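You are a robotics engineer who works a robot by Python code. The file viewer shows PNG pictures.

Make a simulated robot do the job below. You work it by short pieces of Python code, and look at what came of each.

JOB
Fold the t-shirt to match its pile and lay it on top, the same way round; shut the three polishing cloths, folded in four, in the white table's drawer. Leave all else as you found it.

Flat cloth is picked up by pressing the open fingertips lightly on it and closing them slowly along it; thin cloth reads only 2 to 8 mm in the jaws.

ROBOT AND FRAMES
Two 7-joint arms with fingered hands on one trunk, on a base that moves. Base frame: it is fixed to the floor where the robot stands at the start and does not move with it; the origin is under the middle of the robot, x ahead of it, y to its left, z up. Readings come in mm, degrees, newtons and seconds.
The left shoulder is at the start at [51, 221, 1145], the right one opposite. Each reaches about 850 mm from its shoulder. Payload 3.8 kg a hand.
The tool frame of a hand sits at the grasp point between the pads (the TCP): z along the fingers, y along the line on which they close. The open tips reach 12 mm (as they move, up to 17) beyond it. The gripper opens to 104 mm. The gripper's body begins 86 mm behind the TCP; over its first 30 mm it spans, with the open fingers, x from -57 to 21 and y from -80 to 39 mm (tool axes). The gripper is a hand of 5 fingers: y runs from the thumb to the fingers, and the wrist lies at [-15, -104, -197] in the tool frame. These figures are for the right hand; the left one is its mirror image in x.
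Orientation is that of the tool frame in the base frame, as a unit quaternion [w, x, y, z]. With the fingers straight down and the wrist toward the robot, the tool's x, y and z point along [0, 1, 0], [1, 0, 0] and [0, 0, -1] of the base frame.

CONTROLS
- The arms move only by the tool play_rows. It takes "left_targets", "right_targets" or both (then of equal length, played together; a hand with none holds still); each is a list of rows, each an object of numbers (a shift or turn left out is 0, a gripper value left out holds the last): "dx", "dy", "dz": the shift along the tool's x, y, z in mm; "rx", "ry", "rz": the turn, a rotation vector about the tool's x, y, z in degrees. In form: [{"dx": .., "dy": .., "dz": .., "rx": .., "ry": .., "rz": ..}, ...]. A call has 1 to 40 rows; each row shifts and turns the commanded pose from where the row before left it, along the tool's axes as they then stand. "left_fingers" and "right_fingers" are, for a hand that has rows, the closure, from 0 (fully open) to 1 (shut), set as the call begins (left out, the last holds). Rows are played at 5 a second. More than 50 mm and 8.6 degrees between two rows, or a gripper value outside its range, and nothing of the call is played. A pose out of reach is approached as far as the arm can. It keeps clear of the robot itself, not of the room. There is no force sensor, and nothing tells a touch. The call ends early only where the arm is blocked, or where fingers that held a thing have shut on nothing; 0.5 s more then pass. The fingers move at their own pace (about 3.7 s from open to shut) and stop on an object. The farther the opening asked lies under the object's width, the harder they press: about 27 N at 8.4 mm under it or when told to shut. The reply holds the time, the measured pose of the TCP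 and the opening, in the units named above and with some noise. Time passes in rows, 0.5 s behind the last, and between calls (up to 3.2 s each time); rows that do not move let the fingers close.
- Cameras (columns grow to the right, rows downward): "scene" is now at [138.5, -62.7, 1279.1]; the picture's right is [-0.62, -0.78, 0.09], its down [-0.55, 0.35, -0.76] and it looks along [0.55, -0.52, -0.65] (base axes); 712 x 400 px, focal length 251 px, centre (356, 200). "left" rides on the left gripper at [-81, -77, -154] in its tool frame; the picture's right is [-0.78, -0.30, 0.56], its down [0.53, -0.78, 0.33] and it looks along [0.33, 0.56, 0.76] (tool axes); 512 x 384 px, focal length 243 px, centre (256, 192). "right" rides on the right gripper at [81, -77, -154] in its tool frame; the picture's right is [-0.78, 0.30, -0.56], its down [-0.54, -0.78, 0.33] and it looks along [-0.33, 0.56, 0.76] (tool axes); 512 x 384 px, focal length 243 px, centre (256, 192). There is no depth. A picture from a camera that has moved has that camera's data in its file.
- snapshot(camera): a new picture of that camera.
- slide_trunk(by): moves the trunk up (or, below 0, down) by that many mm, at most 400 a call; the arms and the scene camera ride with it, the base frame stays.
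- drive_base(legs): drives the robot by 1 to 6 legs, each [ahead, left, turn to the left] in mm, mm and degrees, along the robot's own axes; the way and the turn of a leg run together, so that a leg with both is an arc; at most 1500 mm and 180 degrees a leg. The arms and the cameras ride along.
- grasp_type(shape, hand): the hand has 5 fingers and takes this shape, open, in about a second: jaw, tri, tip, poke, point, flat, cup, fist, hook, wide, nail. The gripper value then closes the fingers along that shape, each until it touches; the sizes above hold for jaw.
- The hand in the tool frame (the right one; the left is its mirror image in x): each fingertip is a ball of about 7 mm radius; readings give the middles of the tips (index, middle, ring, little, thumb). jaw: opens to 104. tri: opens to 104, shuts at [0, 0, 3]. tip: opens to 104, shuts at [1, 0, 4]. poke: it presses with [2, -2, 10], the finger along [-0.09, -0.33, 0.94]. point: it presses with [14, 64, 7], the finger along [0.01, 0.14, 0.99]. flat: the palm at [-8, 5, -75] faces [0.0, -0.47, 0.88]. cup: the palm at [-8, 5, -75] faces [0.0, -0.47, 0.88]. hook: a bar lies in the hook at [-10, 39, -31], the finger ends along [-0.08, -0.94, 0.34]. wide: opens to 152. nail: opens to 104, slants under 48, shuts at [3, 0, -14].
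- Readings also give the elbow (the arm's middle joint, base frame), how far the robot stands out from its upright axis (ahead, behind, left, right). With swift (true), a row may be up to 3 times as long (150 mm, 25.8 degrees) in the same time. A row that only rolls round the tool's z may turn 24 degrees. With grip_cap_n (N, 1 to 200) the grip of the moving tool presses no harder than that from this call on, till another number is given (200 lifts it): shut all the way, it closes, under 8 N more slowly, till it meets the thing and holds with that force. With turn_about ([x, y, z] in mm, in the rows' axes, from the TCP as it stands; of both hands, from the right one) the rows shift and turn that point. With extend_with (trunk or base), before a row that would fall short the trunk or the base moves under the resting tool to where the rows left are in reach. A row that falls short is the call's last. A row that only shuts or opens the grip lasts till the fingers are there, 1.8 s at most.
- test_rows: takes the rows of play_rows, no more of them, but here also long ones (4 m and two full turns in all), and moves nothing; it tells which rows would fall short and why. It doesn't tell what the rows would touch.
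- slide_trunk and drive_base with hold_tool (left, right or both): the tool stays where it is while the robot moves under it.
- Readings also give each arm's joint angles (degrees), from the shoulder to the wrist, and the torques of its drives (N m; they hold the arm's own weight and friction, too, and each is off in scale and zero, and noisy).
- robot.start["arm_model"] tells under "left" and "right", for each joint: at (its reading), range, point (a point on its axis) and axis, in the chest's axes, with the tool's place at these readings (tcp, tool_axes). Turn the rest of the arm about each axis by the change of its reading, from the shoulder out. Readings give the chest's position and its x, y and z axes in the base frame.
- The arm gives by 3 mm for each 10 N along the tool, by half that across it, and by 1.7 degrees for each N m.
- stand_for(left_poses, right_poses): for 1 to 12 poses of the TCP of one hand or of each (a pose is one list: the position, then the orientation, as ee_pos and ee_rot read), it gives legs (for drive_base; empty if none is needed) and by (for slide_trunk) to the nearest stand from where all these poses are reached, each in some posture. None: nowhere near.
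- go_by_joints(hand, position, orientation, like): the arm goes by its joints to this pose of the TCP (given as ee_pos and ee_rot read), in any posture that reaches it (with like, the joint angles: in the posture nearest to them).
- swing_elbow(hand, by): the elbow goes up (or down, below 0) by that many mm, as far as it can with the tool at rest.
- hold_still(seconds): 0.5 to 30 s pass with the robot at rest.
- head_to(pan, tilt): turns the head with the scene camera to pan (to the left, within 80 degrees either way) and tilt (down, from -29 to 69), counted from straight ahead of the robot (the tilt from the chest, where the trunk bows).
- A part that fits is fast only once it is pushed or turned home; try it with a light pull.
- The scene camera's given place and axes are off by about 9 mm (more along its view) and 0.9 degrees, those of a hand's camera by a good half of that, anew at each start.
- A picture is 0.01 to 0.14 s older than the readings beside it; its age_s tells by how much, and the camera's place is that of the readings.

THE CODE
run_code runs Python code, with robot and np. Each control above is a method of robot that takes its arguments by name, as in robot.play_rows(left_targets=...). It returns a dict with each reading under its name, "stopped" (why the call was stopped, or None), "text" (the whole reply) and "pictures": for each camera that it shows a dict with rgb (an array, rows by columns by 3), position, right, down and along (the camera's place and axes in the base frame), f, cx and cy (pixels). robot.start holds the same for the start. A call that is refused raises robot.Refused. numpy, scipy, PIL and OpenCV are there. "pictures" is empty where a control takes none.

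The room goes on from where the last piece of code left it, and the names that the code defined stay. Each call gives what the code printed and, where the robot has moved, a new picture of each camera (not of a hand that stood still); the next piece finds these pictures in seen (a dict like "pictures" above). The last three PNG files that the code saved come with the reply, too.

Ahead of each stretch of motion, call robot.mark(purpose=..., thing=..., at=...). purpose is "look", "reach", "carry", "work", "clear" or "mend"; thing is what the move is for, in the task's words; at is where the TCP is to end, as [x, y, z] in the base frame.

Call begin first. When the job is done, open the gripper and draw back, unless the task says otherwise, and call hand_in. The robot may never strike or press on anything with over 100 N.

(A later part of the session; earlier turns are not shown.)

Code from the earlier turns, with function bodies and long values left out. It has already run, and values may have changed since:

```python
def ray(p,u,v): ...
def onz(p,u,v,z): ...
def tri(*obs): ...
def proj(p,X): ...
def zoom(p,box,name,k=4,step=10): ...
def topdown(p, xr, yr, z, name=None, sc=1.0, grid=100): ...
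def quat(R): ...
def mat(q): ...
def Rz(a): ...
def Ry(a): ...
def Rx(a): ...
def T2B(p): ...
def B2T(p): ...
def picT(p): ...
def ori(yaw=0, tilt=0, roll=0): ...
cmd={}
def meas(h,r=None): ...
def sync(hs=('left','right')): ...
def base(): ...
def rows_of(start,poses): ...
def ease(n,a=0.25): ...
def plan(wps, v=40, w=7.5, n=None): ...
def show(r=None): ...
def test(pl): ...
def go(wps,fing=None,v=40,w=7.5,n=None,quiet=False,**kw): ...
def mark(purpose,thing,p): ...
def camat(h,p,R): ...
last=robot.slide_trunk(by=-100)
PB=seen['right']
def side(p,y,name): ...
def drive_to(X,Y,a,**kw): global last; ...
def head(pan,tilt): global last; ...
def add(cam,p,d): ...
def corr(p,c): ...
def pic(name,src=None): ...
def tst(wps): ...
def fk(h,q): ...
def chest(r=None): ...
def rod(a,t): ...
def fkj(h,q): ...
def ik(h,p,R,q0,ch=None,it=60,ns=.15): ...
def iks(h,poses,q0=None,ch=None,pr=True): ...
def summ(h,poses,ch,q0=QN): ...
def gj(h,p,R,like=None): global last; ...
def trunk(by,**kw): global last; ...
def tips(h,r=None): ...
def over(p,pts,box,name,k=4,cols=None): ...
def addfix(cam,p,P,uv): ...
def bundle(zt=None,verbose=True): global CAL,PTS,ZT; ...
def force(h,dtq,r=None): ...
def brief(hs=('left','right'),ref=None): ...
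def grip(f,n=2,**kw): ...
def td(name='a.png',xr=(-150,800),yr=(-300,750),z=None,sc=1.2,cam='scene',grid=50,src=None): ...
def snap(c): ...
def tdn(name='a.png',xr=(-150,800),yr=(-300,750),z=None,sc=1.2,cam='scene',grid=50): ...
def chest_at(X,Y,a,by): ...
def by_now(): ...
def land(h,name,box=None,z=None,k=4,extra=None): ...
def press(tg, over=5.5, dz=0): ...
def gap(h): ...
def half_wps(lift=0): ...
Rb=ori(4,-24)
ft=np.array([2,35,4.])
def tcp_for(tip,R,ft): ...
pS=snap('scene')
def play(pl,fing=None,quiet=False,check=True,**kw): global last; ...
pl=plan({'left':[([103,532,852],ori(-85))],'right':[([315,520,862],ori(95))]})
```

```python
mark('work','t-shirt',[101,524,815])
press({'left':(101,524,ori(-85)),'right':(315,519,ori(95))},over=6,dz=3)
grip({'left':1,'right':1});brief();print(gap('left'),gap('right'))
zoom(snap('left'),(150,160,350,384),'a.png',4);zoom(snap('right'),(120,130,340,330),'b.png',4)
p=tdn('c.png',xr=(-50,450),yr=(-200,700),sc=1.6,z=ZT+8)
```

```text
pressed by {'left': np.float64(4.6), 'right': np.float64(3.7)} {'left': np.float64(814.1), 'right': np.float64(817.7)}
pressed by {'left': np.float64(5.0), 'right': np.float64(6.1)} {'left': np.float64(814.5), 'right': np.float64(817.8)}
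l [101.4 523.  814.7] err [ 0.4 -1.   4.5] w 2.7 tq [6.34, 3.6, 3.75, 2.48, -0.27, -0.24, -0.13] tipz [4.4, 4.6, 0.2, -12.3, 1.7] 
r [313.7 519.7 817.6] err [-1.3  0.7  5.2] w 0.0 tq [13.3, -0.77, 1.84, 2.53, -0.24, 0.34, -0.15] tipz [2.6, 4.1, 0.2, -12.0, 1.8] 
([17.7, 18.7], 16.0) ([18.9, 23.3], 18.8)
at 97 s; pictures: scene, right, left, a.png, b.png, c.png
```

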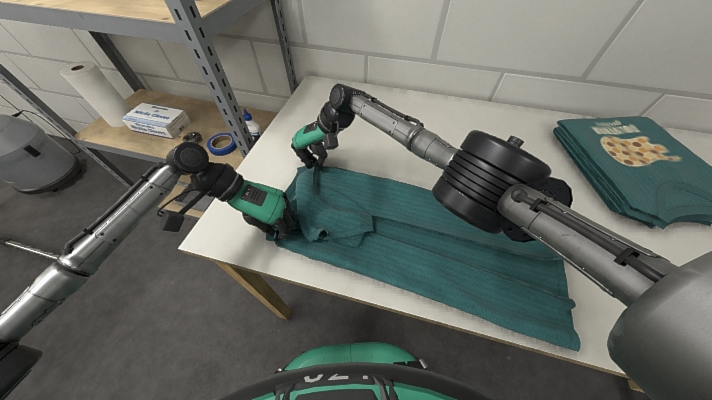

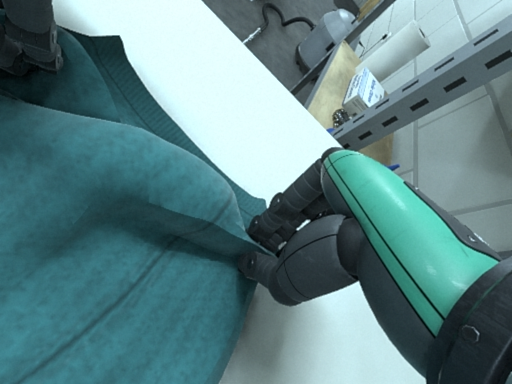

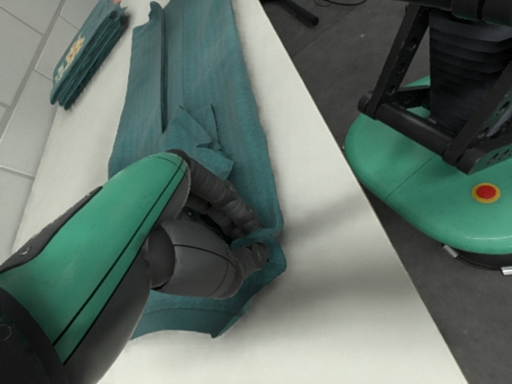

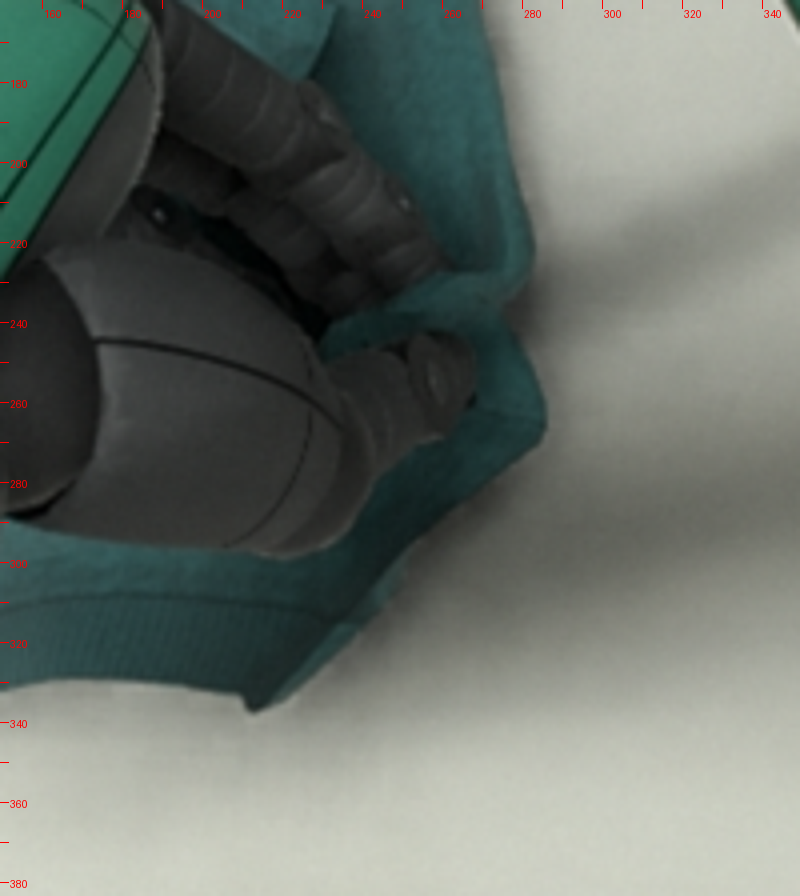

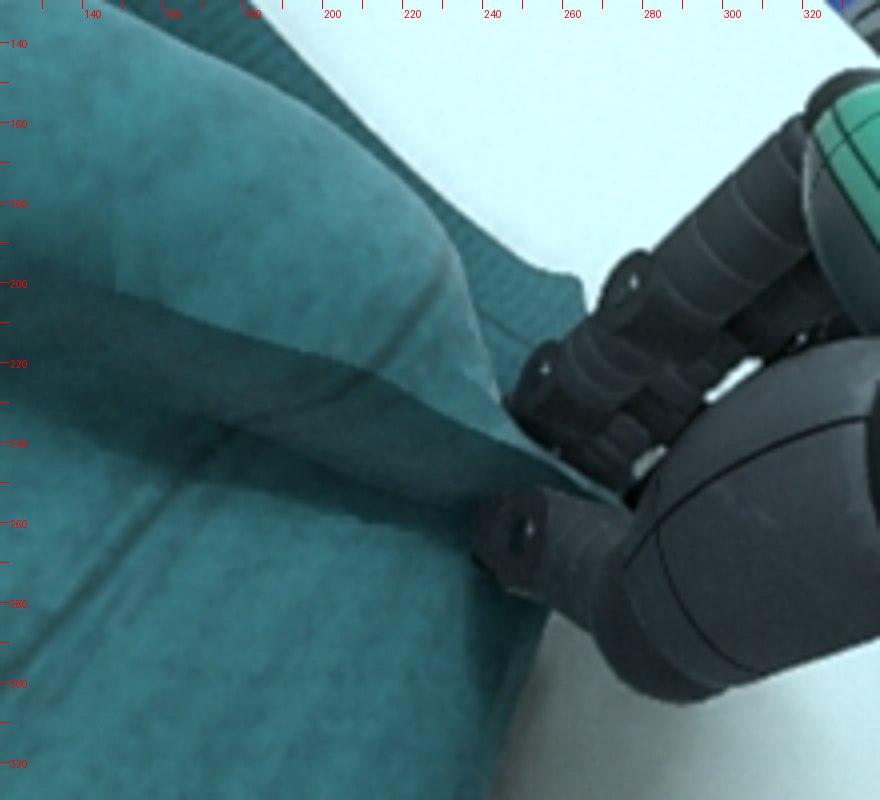

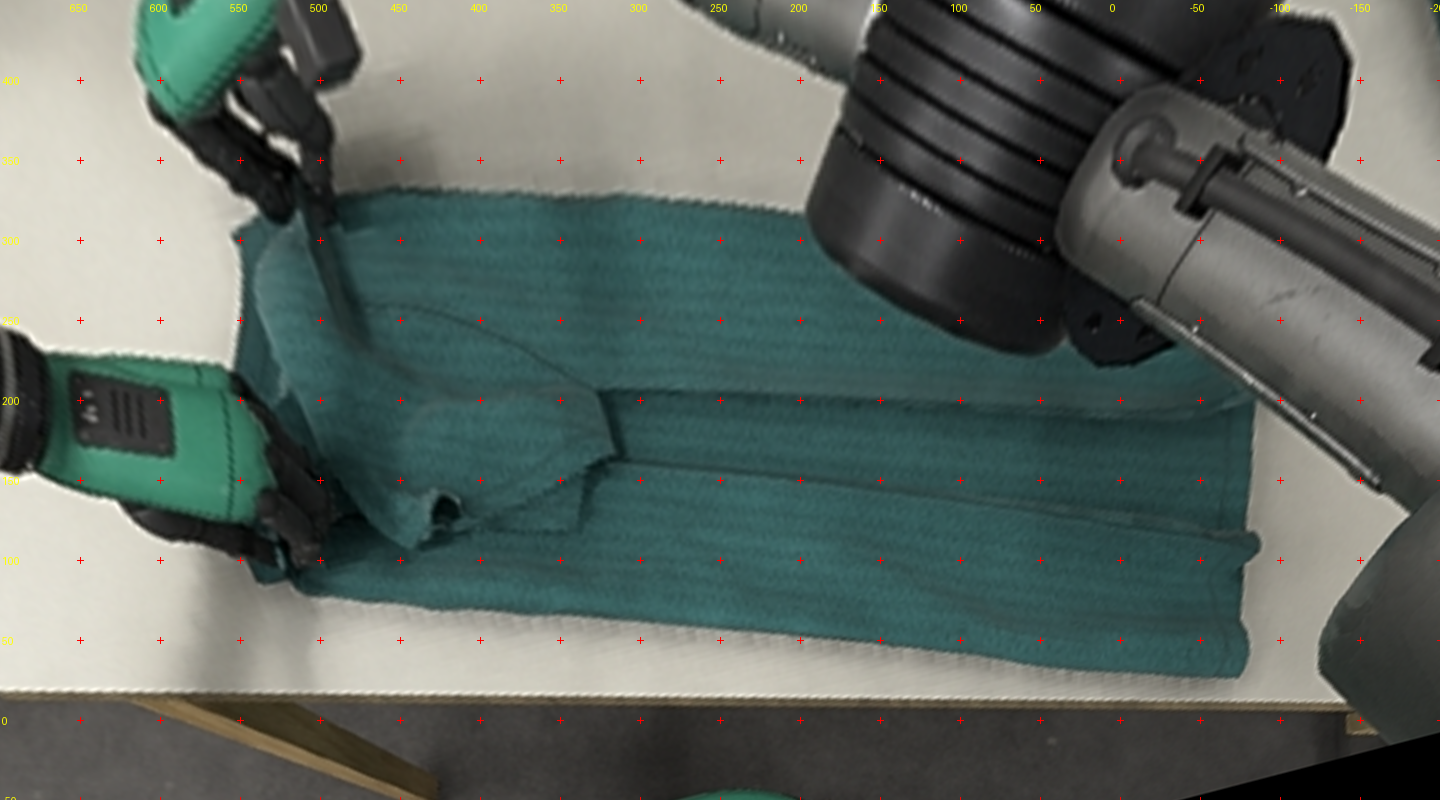

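```python
def arc(h,end,prof,R=None):
    p0,R0_=cmd[h];p0=p0.copy();out=[]
    for i,(f,z) in enumerate(prof):
        p=p0+(np.array([end[0],end[1],0])-p0)*f;p[2]=z;out.append((p,R0_ if R is None else R[i]))
    return out
prof=[(.03,850),(.2,952),(.38,1030),(.5,1050),(.63,1025),(.82,940),(1,848)]
mark('work','t-shirt',[58,34,848])
pl=plan({'left':arc('left',(57,34),prof),'right':arc('right',(271,7),prof,[ori(95,t) for t in (0,2,5,8,10,12,15)])},v=30);print(len(pl['left']))
play(pl);print(gap('left'),gap('right'))
p=tdn('c.png',xr=(-50,450),yr=(-200,500),sc=1.8,z=ZT+15)
```

```text
30
t 103.2 stopped None base [-224.2  262.5   18.1] chest [-230.2  261.2 1207.2] bow 4.8 [-279.0, 178.0] out [450.0, 370.0, 340.0, 610.0]
left [ 58.1  34.2 847.3] err [ 1.1  0.2 -0.7] 0.1deg w 2.0 q [57.4, -14.2, -90.6, 84.3, 57.2, -57.9, -7.2] tq [9.31, -7.58, 7.11, 5.48, 0.25, 0.64, -0.06] elb [ -23.   457.2 1036. ]
right [270.4   7.5 846.7] err [-0.6  0.5 -1.3] 0.5deg w 0.0 q [20.2, 80.4, -38.4, 81.4, 140.6, -67.9, -103.2] tq [8.78, 12.85, 7.31, 1.07, 0.59, -0.04, -0.03] elb [   3.7 -194.5 1146. ]
([17.7, 18.5], 16.0) ([18.6, 23.2], 18.1)
at 104 s; pictures: scene, right, left, c.png
```

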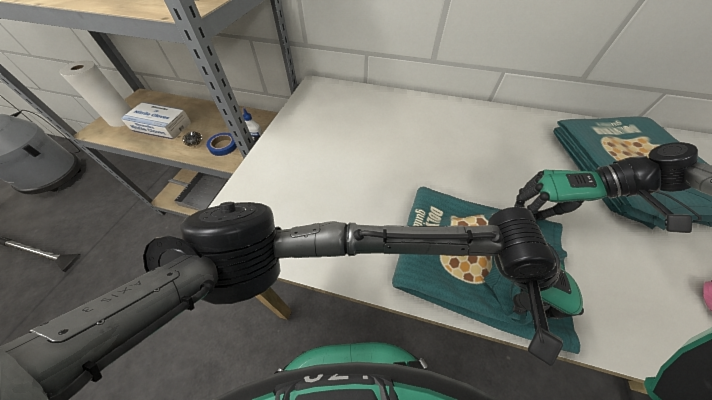

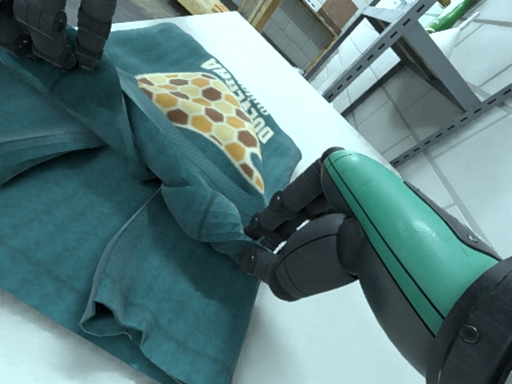

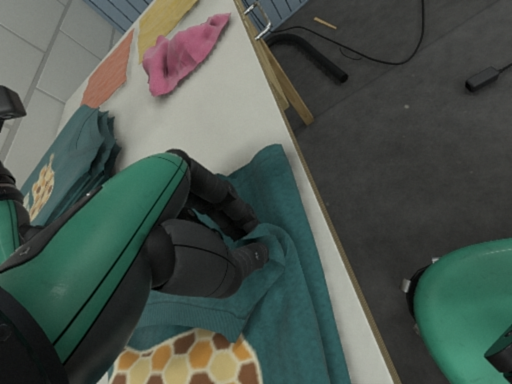

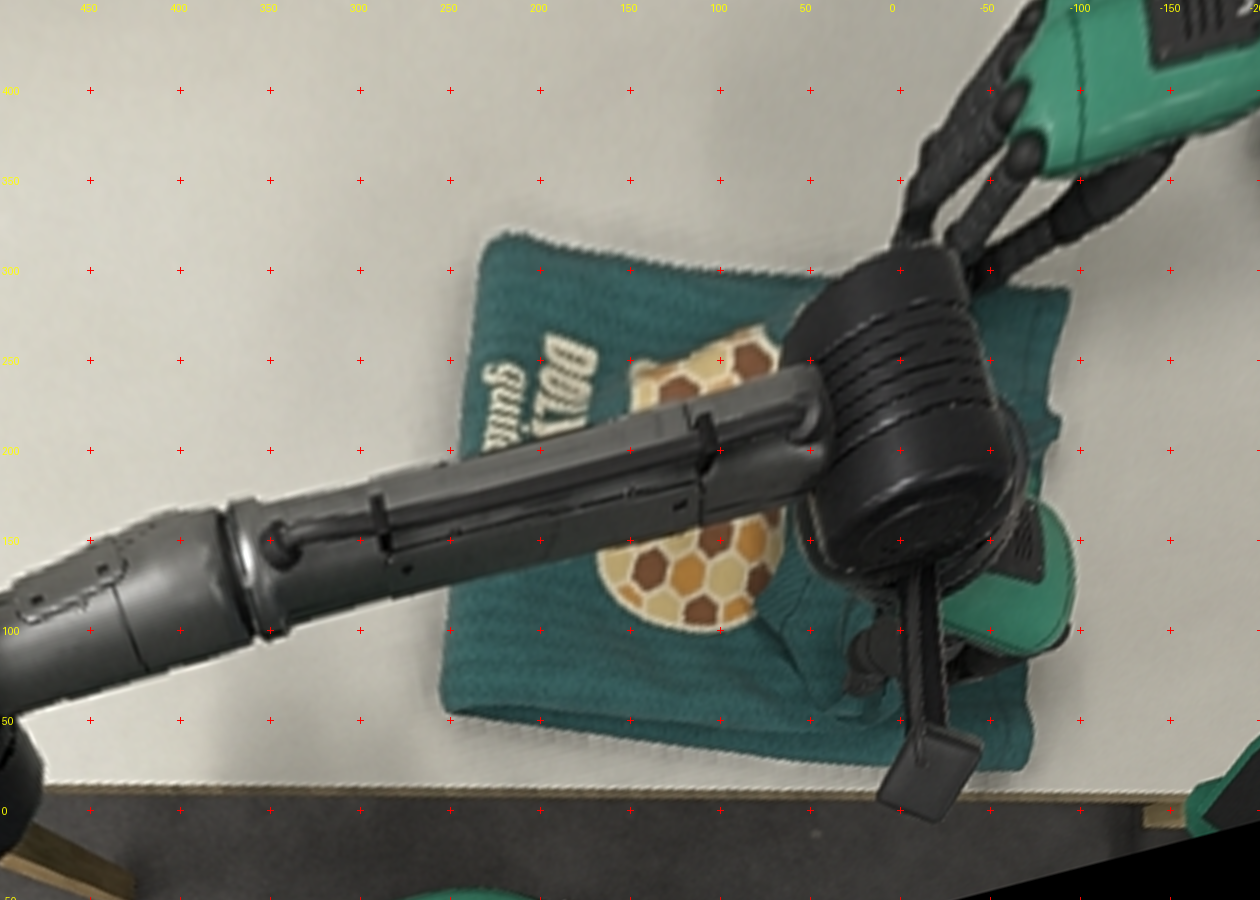

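```python
go({'left':[([50,33,834],ori(-85))],'right':[([275,6,836],ori(95,15))]},n=3,quiet=True);brief()
mark('clear','t-shirt',[60,20,930])
go({'left':[([50,28,836],ori(-85))],'right':[([275,1,838],ori(95,8))]},fing={'left':.68,'right':.68},n=6,quiet=True)
go({'left':[([48,-5,842],ori(-85)),([50,-15,900],ori(-80))],'right':[([273,-32,842],ori(95,0)),([275,-40,905],ori(95,0))]},fing={'left':.45,'right':.45},v=18,quiet=True);brief()
p=tdn('c.png',xr=(-50,450),yr=(-200,500),sc=1.8,z=ZT+15)
```

```text
l [ 51.3  32.5 833.9] err [ 1.3 -0.5 -0.1] w 0.7 tq [8.19, -8.48, 6.22, 4.64, 0.52, 0.38, 0.01] tipz [2.9, 4.4, 0.2, -13.0, 1.7] 
r [273.4   6.3 835.9] err [-1.6  0.3 -0.1] w 0.0 tq [8.92, 12.97, 7.02, 0.83, 0.42, 0.44, -0.18] tipz [4.6, 4.9, 0.2, -12.0, 3.2] 
Traceback (most recent call last):
  File "code45", line 5, in <module>
    go({'left':[([48,-5,842],ori(-85)),([50,-15,900],ori(-80))],'right':[([273,-32,842],ori(95,0)),([275,-40,905],ori(95,0))]},fing={'left':.45,'right':.45},v=18,quiet=True);brief()
    ~~^^^^^^^^^^^^^^^^^^^^^^^^^^^^^^^^^^^^^^^^^^^^^^^^^^^^^^^^^^^^^^^^^^^^^^^^^^^^^^^^^^^^^^^^^^^^^^^^^^^^^^^^^^^^^^^^^^^^^^^^^^^^^^^^^^^^^^^^^^^^^^^^^^^^^^^^^^^^^^^^^^^^^^^
  File "code7", line 71, in go
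    def go(wps,fing=None,v=40,w=7.5,n=None,quiet=False,**kw): return play(plan(wps,v,w,n),fing,quiet,**kw)
                                                                     ~~~~^^^^^^^^^^^^^^^^^^^^^^^^^^^^^^^^^
  File "code41", line 11, in play
    raise RuntimeError('NOT PLAYED: '+' '.join(l[:500] for l in t['text'].split('\n') if 'fingertips' not in l))
RuntimeError: NOT PLAYED: left hand would fall short: row 3 (row 3: the arm would meet the robot's body; short by 8.0 mm and 0.0 degrees; no clear posture reaches the last pose from here; it does with the base -100.0 mm ahead and 0.0 to the left; it does with the tool turned by [-11.0, -10.0, 0.0] degrees about the base axes; with extend_with the robot looks for a place from which the rows are in reach)
at 111 s; pictures: scene, right, left
```

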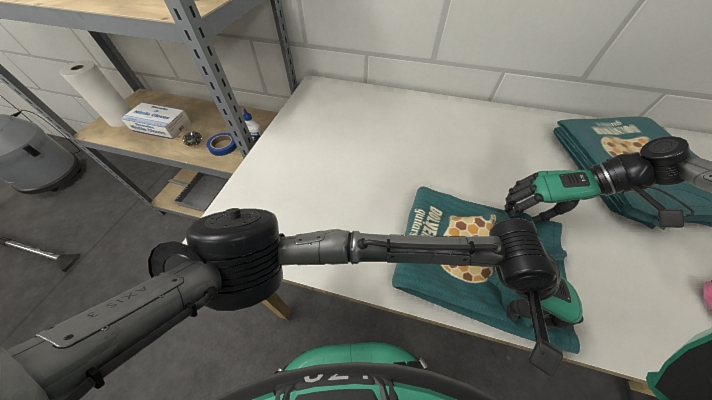

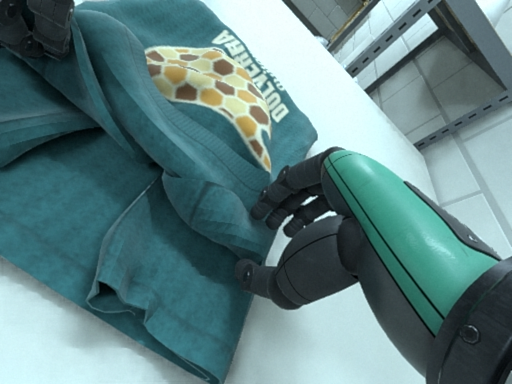

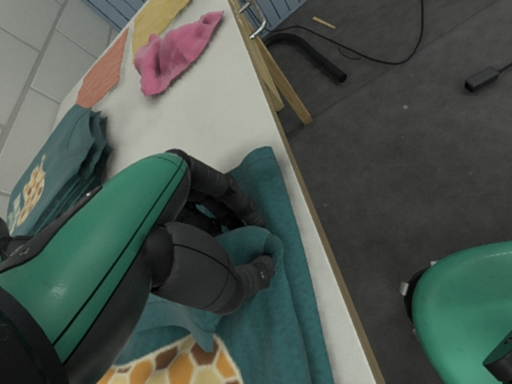

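```python
show()
mark('clear','t-shirt',[70,90,950])
go({'left':[([52,26,872],ori(-85)),([60,50,915],ori(-78)),([80,130,960],ori(-55))],'right':[([273,-25,842],ori(95,0)),([274,-45,870],ori(95,0)),([285,-45,930],ori(90,0))]},fing={'left':.45,'right':.45},v=24,quiet=True);brief()
p=tdn('c.png',xr=(-50,450),yr=(-200,500),sc=1.8,z=ZT+15)
```

```text
t 110.9 stopped None base [-224.2  262.5   18.1] chest [-230.3  261.5 1207.2] bow 4.8 [-279.0, 178.0] out [460.0, 370.0, 340.0, 600.0]
left [ 51.2  28.1 835.2] err [ 1.2  0.1 -0.8] 0.2deg w 26.9 q [55.9, -14.9, -92.0, 83.2, 55.7, -56.7, -6.7] tq [8.97, -8.3, 8.17, 5.21, 0.1, 0.74, -0.08] elb [ -27.1  452.1 1031. ]
right [275.3   1.3 837.3] err [ 0.3  0.3 -0.7] 0.6deg w 35.0 q [22.4, 80.2, -39.4, 83.5, 131.9, -65.6, -97.3] tq [8.56, 11.86, 7.18, 1.33, 0.84, -0.19, -0.08] elb [   5.4 -193.  1146. ]
l [ 80.8 130.2 959.5] err [ 0.8  0.2 -0.5] w 56.8 tq [11.43, -4.01, 9.4, 2.08, -0.31, 0.44, 0.03] tipz [3.9, 4.0, 0.0, -11.0, 2.8] 
r [285.5 -44.6 929. ] err [ 0.5  0.4 -1. ] w 56.8 tq [8.16, 12.93, 7.54, -0.2, 0.75, -0.1, -0.07] tipz [4.2, 4.3, 0.5, -12.1, 3.2]
at 114 s; pictures: scene, right, left, c.png
```

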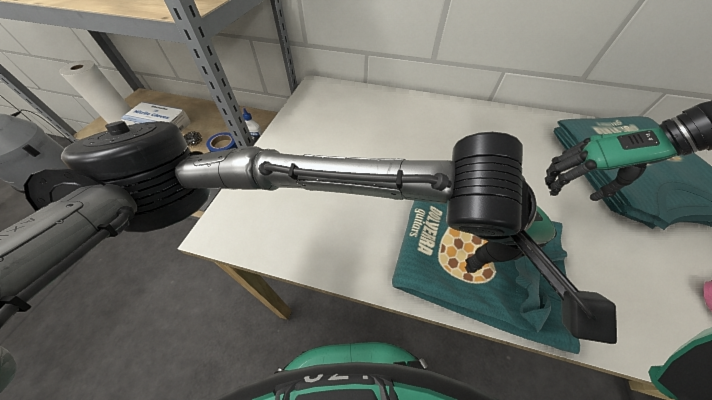

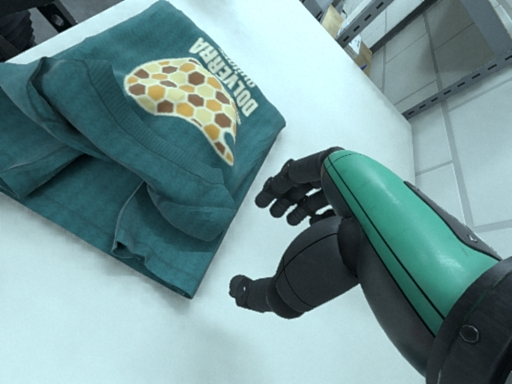

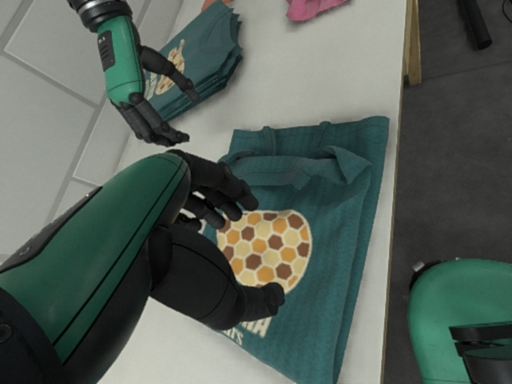

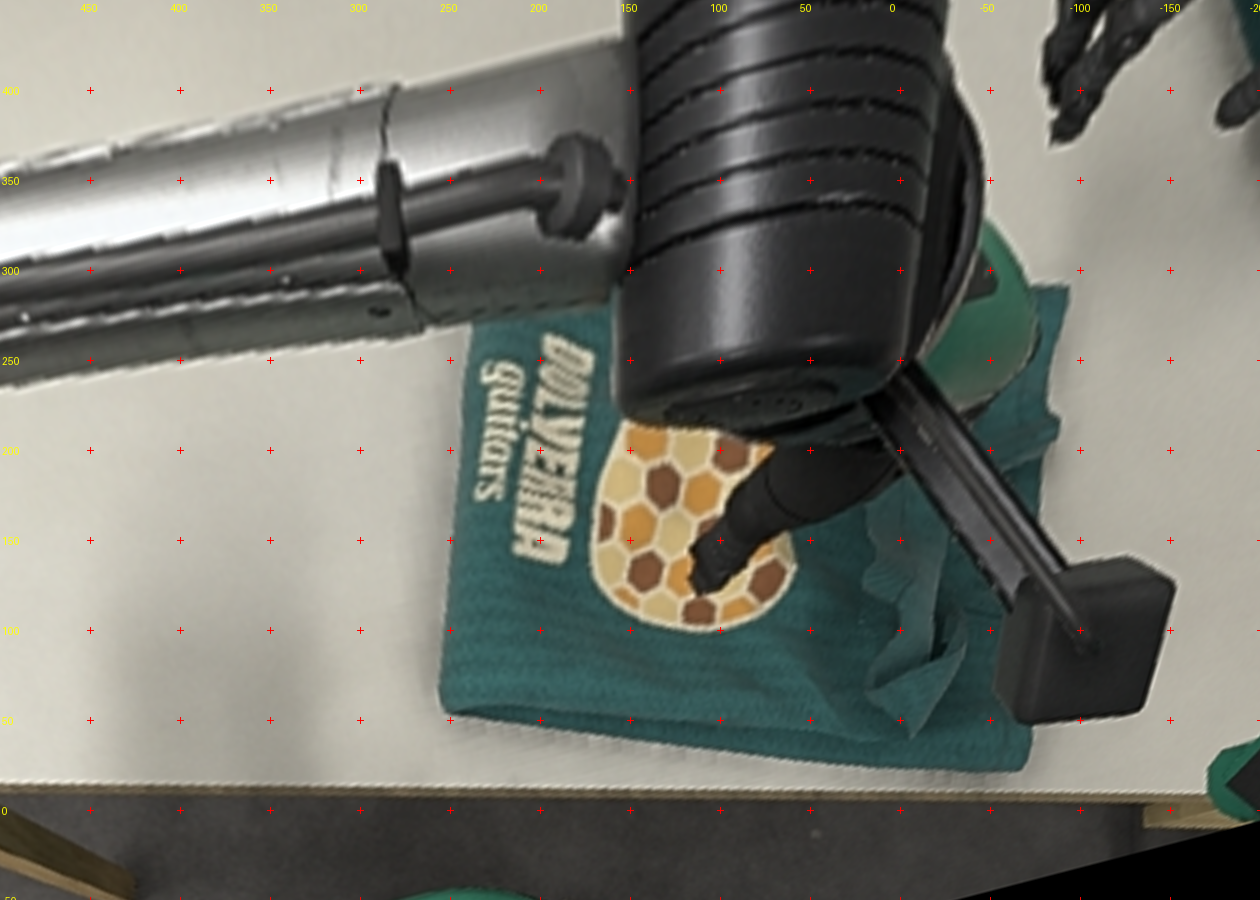

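```python
pb=corr(PB,CAL['right'])
def ony(p,u,v,y):
    o,d=ray(p,u,v);return o+d*(y-o[1])/d[1]
for w in (110,120,130,140):
    print(w,'far cap',ony(pb,74,139,w),'near cap',ony(pb,15,226,-w),'link front',ony(pb,22,86,w),ony(pb,50,111,w),ony(pb,85,135,w))
pick={'left':[([80,209,818],ori(83)),([80,130,950],ori(75)),([120,20,1190],ori(45,10))],'right':[([290,190,820],ori(107)),([290,100,950],ori(99)),([285,-110,1190],ori(69,10))]}
for X,Y,a,by in ((-260,-40,35,-110),(-260,-100,35,-110),(-270,-120,45,-110),(-250,-60,25,-110)):
    ch=chest_at(X,Y,a,by);print(X,Y,a,by)
    for h in pick:print(' ',h[0],summ(h,pick[h],ch))
ax=np.array([np.cos(np.radians(18)),np.sin(np.radians(18)),0]);lat=np.array([-ax[1],ax[0],0]);FAR=np.array([677,-264,0.])
def onpile(d,z,tilt,half=105):
    c=FAR-ax*d+[0,0,z];return {'left':(c+lat*half,ori(6,tilt)),'right':(c-lat*half,ori(30,tilt))}
for X,Y,a,by in ((-175,-250,0,-110),(-190,-260,8,-110),(-200,-300,8,-110),(-190,-260,8,-140)):
    ch=chest_at(X,Y,a,by);print(X,Y,a,by)
    for h in pick:print(' ',h[0],summ(h,[onpile(340,1190,10)[h],onpile(200,1020,22)[h],onpile(60,885,30)[h],onpile(35,880,35)[h]],ch))
```

```text
110 far cap [152.3 110.  660.1] near cap [ 138.3 -110.   628.9] link front [ 54.8 110.  731.1] [101.3 110.  704.1] [167.5 110.  681.6]
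120 far cap [151.6 120.  652. ] near cap [ 140.  -120.   643.9] link front [ 52.2 120.  724.4] [ 99.6 120.  696.9] [167. 120. 674.]
130 far cap [150.9 130.  644. ] near cap [ 141.6 -130.   658.8] link front [ 49.6 130.  717.7] [ 98.  130.  689.7] [166.6 130.  666.3]
140 far cap [150.2 140.  635.9] near cap [ 143.3 -140.   673.8] link front [ 47.1 140.  711. ] [ 96.3 140.  682.5] [166.2 140.  658.7]
-260 -40 35 -110
  l e0 m18 j4=118 j6=-97 | e0 m13 j4=110 j6=-102 | e0 m3 j4=70 j6=-112
  r e0 m37 j4=94 j6=-78 | e0 m32 j4=104 j6=-83 | e0 m8 j4=93 j6=-107
-260 -100 35 -110
  l e0 m17 j4=120 j6=-98 | e0 m13 j4=115 j6=-102 | e0 m4 j4=79 j6=-111
  r e0 m38 j4=83 j6=-77 | e0 m34 j4=97 j6=-81 | e0 m13 j4=95 j6=-102
-270 -120 45 -110
  l e0 m18 j4=108 j6=-97 | e0 m15 j4=105 j6=-100 | e0 m8 j4=72 j6=-106
  r e0 m38 j4=88 j6=-77 | e0 m33 j4=101 j6=-82 | e0 m7 j4=96 j6=-108
-250 -60 25 -110
  l e0 m14 j4=130 j6=-99 | e0 m11 j4=122 j6=-104 | e0 m0 j4=82 j6=-115
  r e0 m38 j4=81 j6=-77 | e0 m34 j4=94 j6=-81 | e0 m17 j4=92 j6=-98
-175 -250 0 -110
  l e0 m12 j4=85 j6=-103 | e0 m28 j4=101 j6=-87 | e0 m48 j4=83 j6=-67 | e0 m47 j4=79 j6=-63
  r e0 m21 j4=83 j6=-94 | e0 m55 j4=89 j6=-58 | e0 m51 j4=56 j6=-34 | e0 m45 j4=47 j6=-30
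-190 -260 8 -110
  l e0 m15 j4=76 j6=-100 | e0 m33 j4=90 j6=-82 | e0 m34 j4=68 j6=-59 | e0 m31 j4=63 j6=-54
  r e0 m19 j4=86 j6=-96 | e0 m51 j4=93 j6=-58 | e0 m60 j4=62 j6=-33 | e0 m53 j4=55 j6=-29
-200 -300 8 -110
  l e0 m16 j4=80 j6=-99 | e0 m35 j4=92 j6=-80 | e0 m38 j4=68 j6=-56 | e0 m35 j4=63 j6=-51
  r e0 m20 j4=86 j6=-95 | e0 m53 j4=91 j6=-58 | e0 m56 j4=58 j6=-32 | e0 m48 j4=50 j6=-27
-190 -260 8 -140
  l e0 m12 j4=69 j6=-103 | e0 m30 j4=90 j6=-85 | e0 m35 j4=72 j6=-63 | e0 m33 j4=68 j6=-59
  r e0 m14 j4=80 j6=-101 | e0 m51 j4=93 j6=-63 | e0 m65 j4=67 j6=-37 | e0 m59 j4=61 j6=-32
at 114 s; pictures: none, as the robot has not moved
```

```python
mark('reach','t-shirt',[82,209,870])
drive_to(-262,-85,36)
pl=plan({'left':[([100,60,930],ori(25)),([82,209,872],ori(83))],'right':[([310,20,915],ori(108)),([290,190,872],ori(107))]});test(pl)
head(8,50)
```

```text
t 118.0 stopped None base [-265.1  -79.8   36. ] chest [-268.9  -86.4 1206.7] bow 4.9 [-278.0, 178.0] out [450.0, 390.0, 360.0, 620.0]
left [  67.4 -116.8  959.2] err [0. 0. 0.] 0.0deg w 56.8 q [75.0, 1.3, -86.1, 112.3, 50.7, -70.4, 37.4] tq [11.53, -3.65, 8.98, 2.71, -0.38, 0.51, -0.1] elb [-129.4  259.6 1106.1]
right [ 315.6 -221.   928.9] err [0. 0. 0.] 0.0deg w 56.8 q [25.1, 93.9, -36.1, 90.1, 132.2, -68.0, -87.0] tq [8.08, 12.74, 7.62, -0.06, 0.75, -0.02, -0.06] elb [  82.1 -465.6 1214. ]
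['every row is in reach']
at 119 s; pictures: scene, right, left
```

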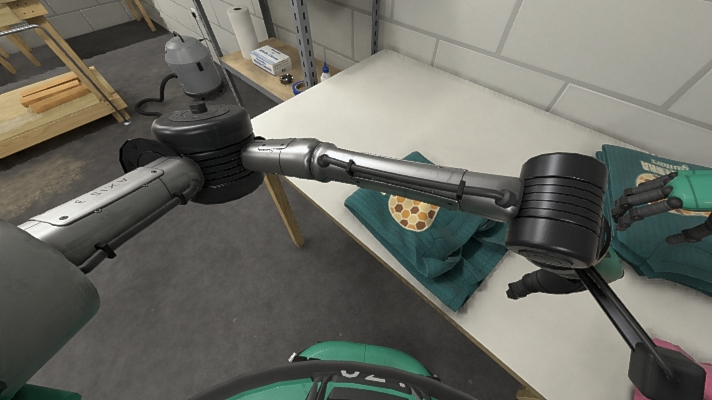

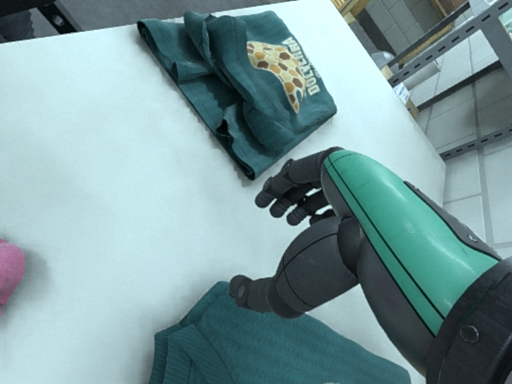

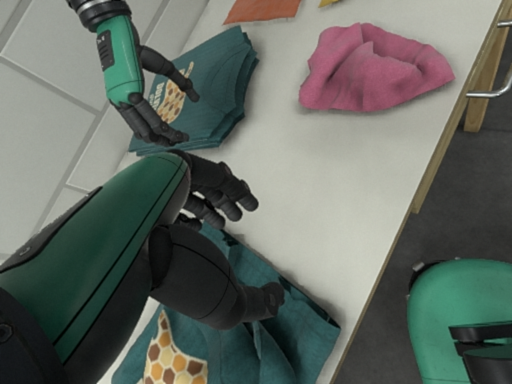

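```python
PINK1=pic('left');RPK=pic('right')
play(pl,fing={'left':.52,'right':.52})
pL=land('left','a.png',z=ZT+16);pR=land('right','b.png',z=ZT+16)
print([ (k,np.round(pL['position']-pR['position'])) for k in ('cams',)])
```

```text
t 123.8 stopped None base [-265.1  -79.8   36. ] chest [-269.2  -85.7 1207.1] bow 4.8 [-278.0, 178.0] out [670.0, 390.0, 360.0, 390.0]
left [ 81.6 210.  870.8] err [-0.4  1.  -1.2] 0.1deg w 49.6 q [61.1, 17.7, -78.1, 100.6, 25.6, -115.2, 115.8] tq [13.66, -2.85, 7.99, 3.89, -0.77, -0.36, -0.11] elb [-206.7  308.1 1050.1]
right [289.7 190.  871.5] err [-0.3  0.  -0.5] 0.3deg w 50.0 q [62.5, 23.4, -51.1, 57.9, 80.9, -68.7, -52.9] tq [18.36, 0.74, 5.6, 4.54, 0.49, 0.52, -0.05] elb [ 146.1 -174.8 1072.1]
[('cams', array([-79.,  34.,  -2.]))]
at 124 s; pictures: scene, right, left, a.png, b.png
```

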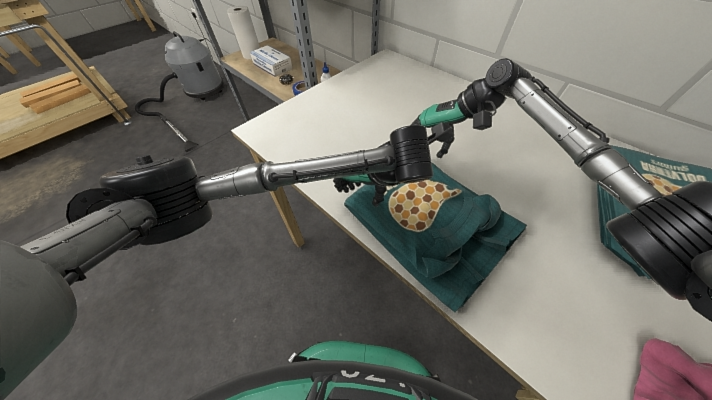

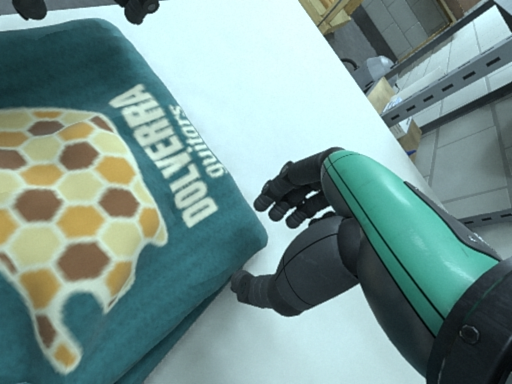

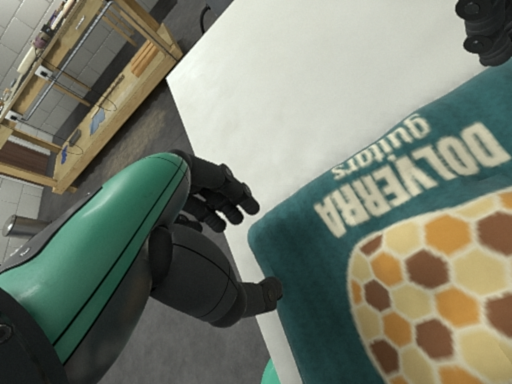

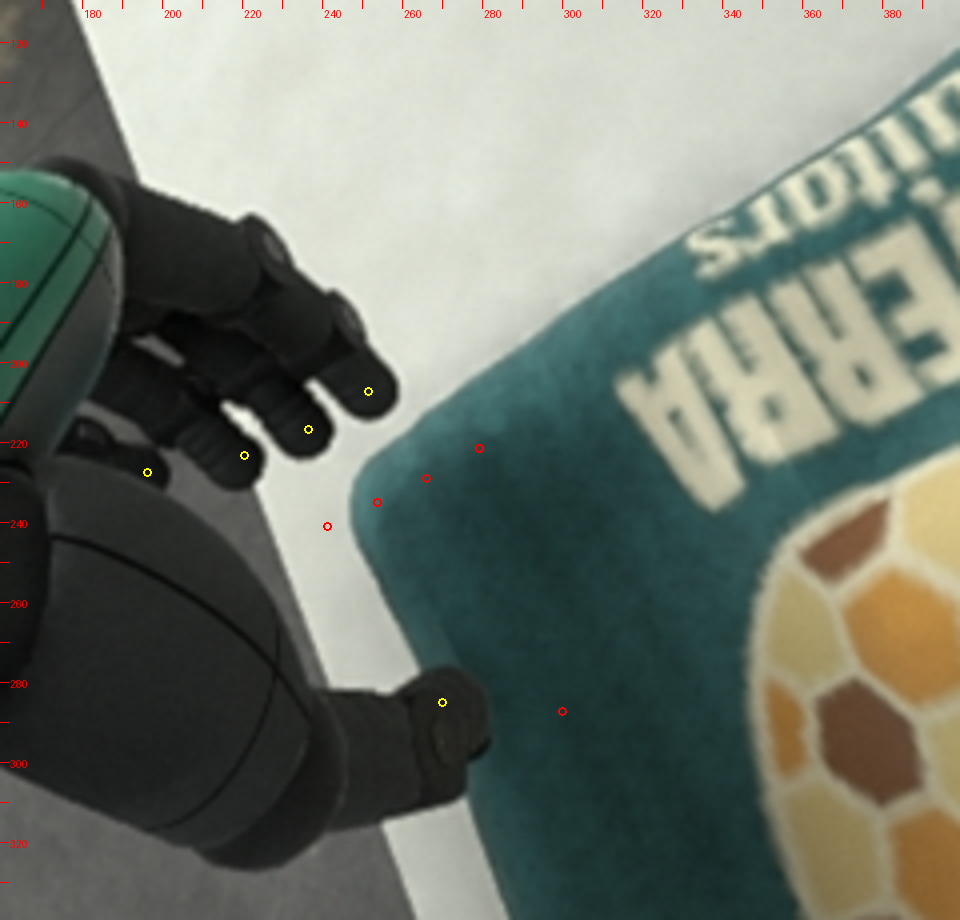

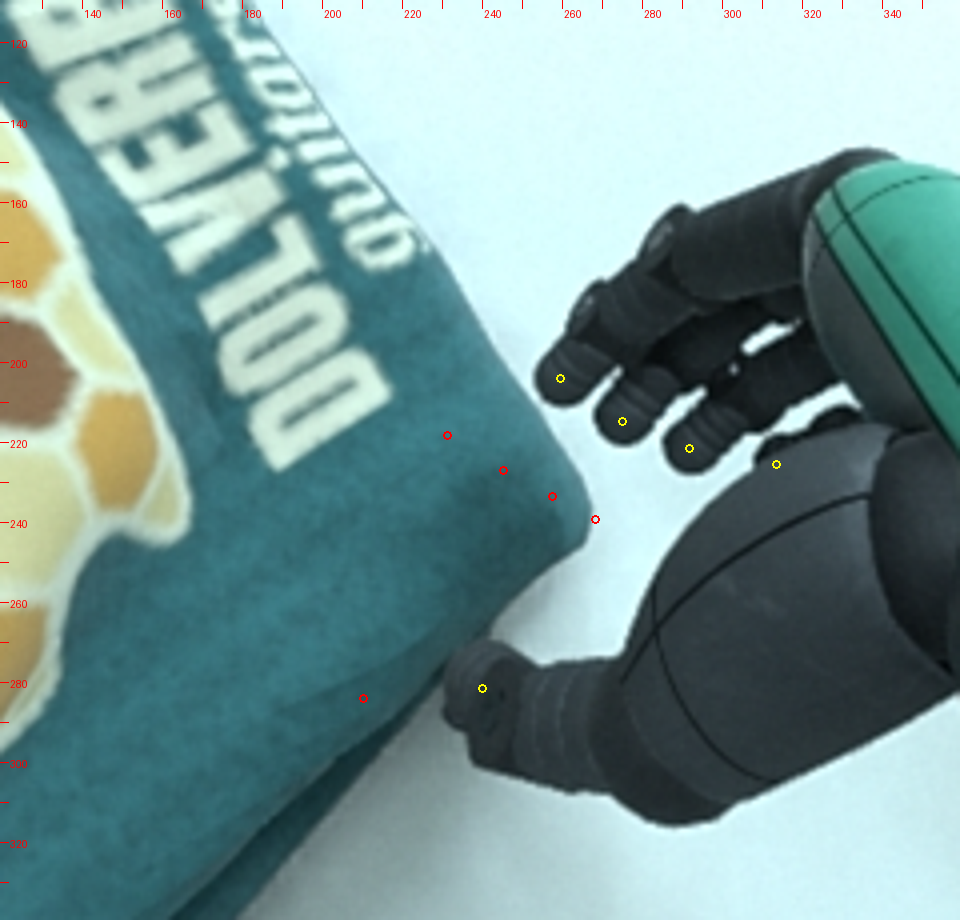

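```python
mark('work','t-shirt',[80,212,820])
press({'left':(80,212,ori(83)),'right':(282,192,ori(107))},over=6.5,dz=5)
TL0=tips('left');TR0=tips('right')
grip({'left':1,'right':1});brief();print(gap('left'),gap('right'),TL0[4],TR0[4])
zoom(snap('left'),(170,130,420,340),'a.png',4);zoom(snap('right'),(90,130,340,340),'b.png',4)
```

```text
pressed by {'left': np.float64(7.3), 'right': np.float64(7.2)} {'left': np.float64(818.3), 'right': np.float64(822.7)}
l [ 80.5 212.7 818.5] err [0.5 0.7 6.3] w 0.3 tq [7.39, -2.76, 3.43, 1.97, 1.32, 0.06, -0.35] tipz [3.4, 4.9, 1.6, -12.8, 1.6] 
r [280.6 193.9 822.6] err [-1.4  1.9  6.6] w 0.0 tq [12.2, 1.71, 2.29, 1.79, -0.46, -0.23, -0.13] tipz [4.5, 4.5, -0.3, -12.5, 1.8] 
([20.4, 22.3], 19.2) ([19.4, 20.8], 16.8) [ 75.7 180.2 815.5] [292.  161.4 819.2]
at 131 s; pictures: scene, right, left, a.png, b.png
```

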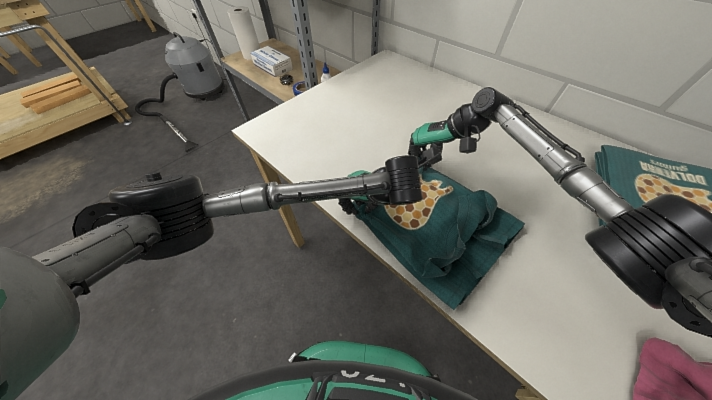

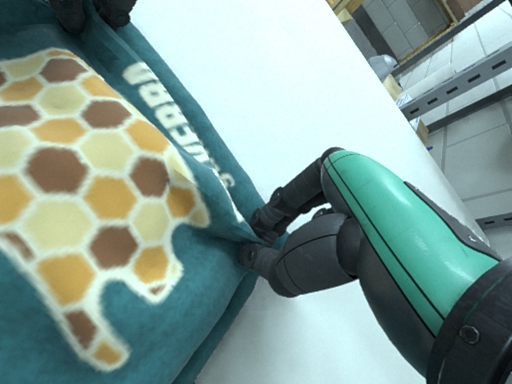

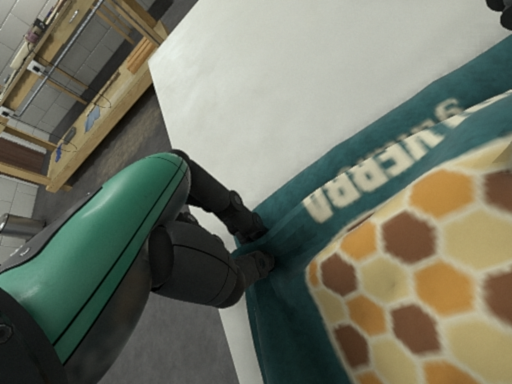

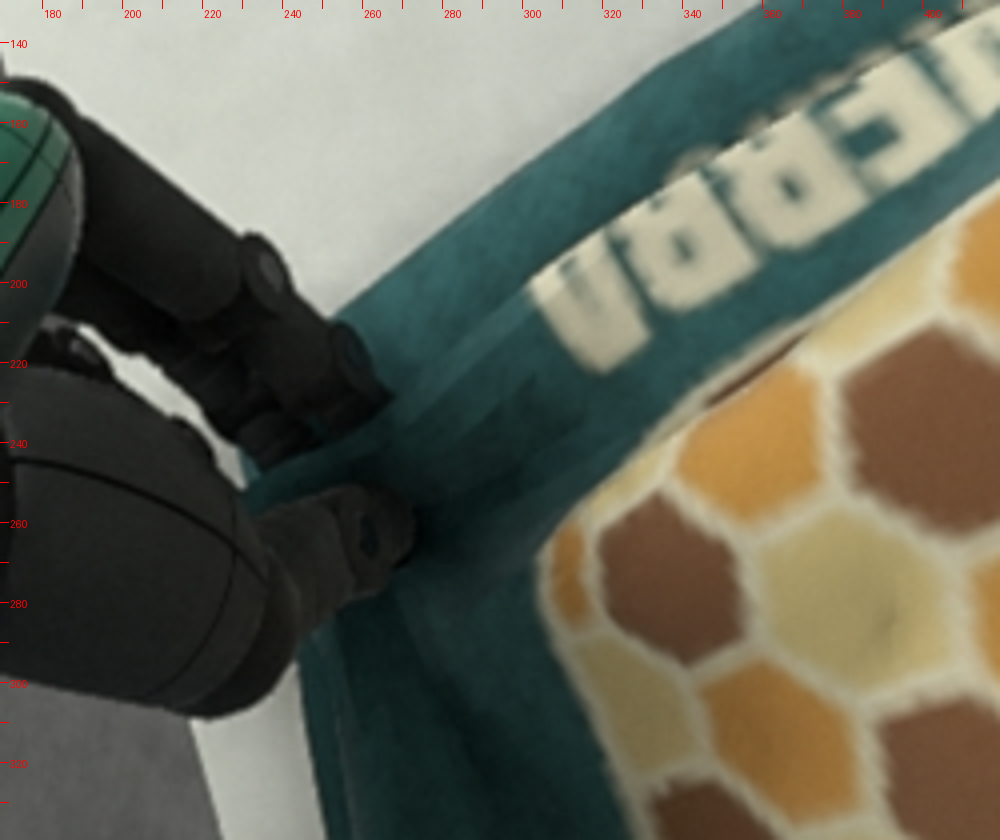

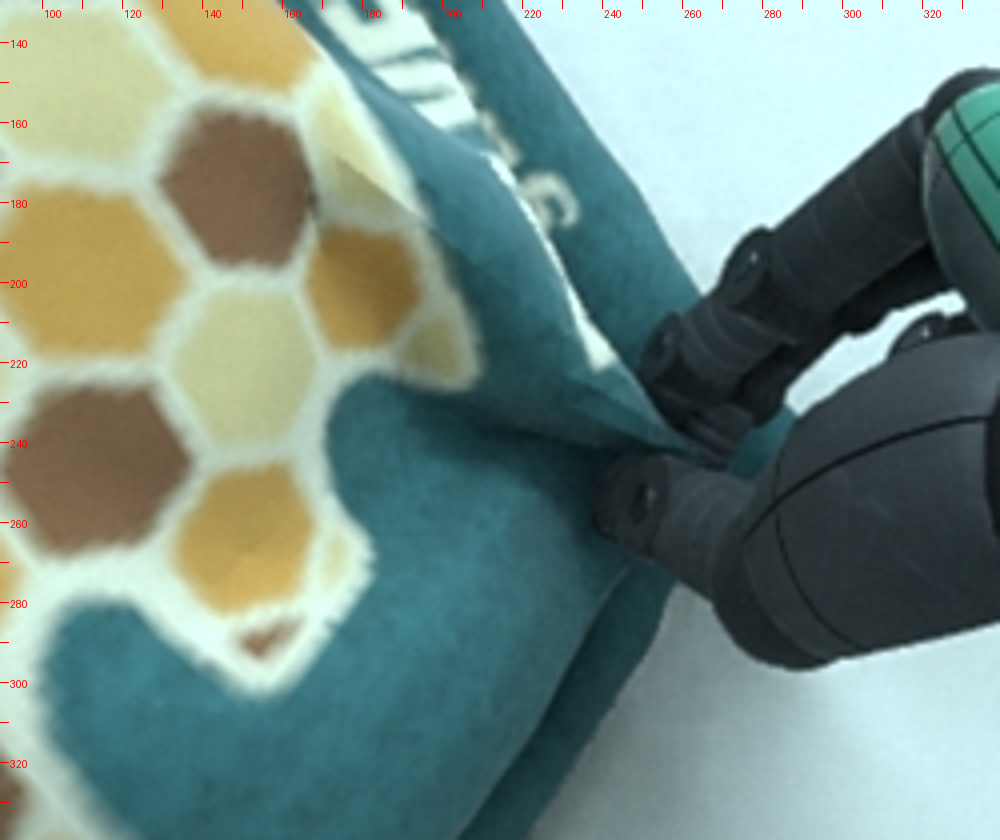

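```python
aS=np.array([.087,.996,0])
mark('mend','t-shirt',np.array([80,212,835])-aS*80)
def off(h,d,z=None,R=None):
    p=cmd[h][0]+np.array(d,float)
    if z is not None:p[2]=z
    return (p,cmd[h][1] if R is None else R)
go({'left':[off('left',-aS*12,832),off('left',-aS*55,846),off('left',-aS*80,838,ori(80,3))],'right':[off('right',-aS*12,836),off('right',-aS*55,849),off('right',-aS*80,841,ori(107,3))]},v=16,quiet=True);brief()
grip({'left':.58,'right':.58})
go({'left':[off('left',aS*8,866,ori(81))],'right':[off('right',aS*8,868,ori(107))]},v=15,quiet=True);brief()
pL=snap('left');pR=snap('right')
topdown(pL,(0,380),(-120,280),ZT+18,'a.png',2.2,20);topdown(pR,(0,380),(-120,280),ZT+18,'b.png',2.2,20)
```

```text
l [ 72.8 133.3 838.2] err [-0.3  0.9  0.2] w 0.0 tq [11.91, -3.22, 7.26, 3.4, -0.47, -0.43, -0.12] tipz [5.0, 4.4, 1.0, -12.8, 3.0] 
r [274.6 112.4 841. ] err [-0.5  0.   0. ] w 0.0 tq [16.01, 3.2, 6.4, 4.09, 0.44, 0.28, -0.06] tipz [5.4, 5.0, -0.3, -12.5, 2.5] 
l [ 73.3 141.6 865.9] err [-0.4  1.3 -0.1] w 44.2 tq [13.72, -2.61, 7.85, 3.86, -0.56, -0.44, -0.22] tipz [2.6, 3.1, -0.4, -12.7, 2.6] 
r [276.  120.7 867.4] err [ 0.2  0.4 -0.6] w 43.9 tq [15.72, 3.23, 6.77, 4.75, 0.52, 0.49, 0.0] tipz [4.5, 2.8, 0.2, -12.0, 2.7]
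at 136 s; pictures: scene, right, left, a.png, b.png
```

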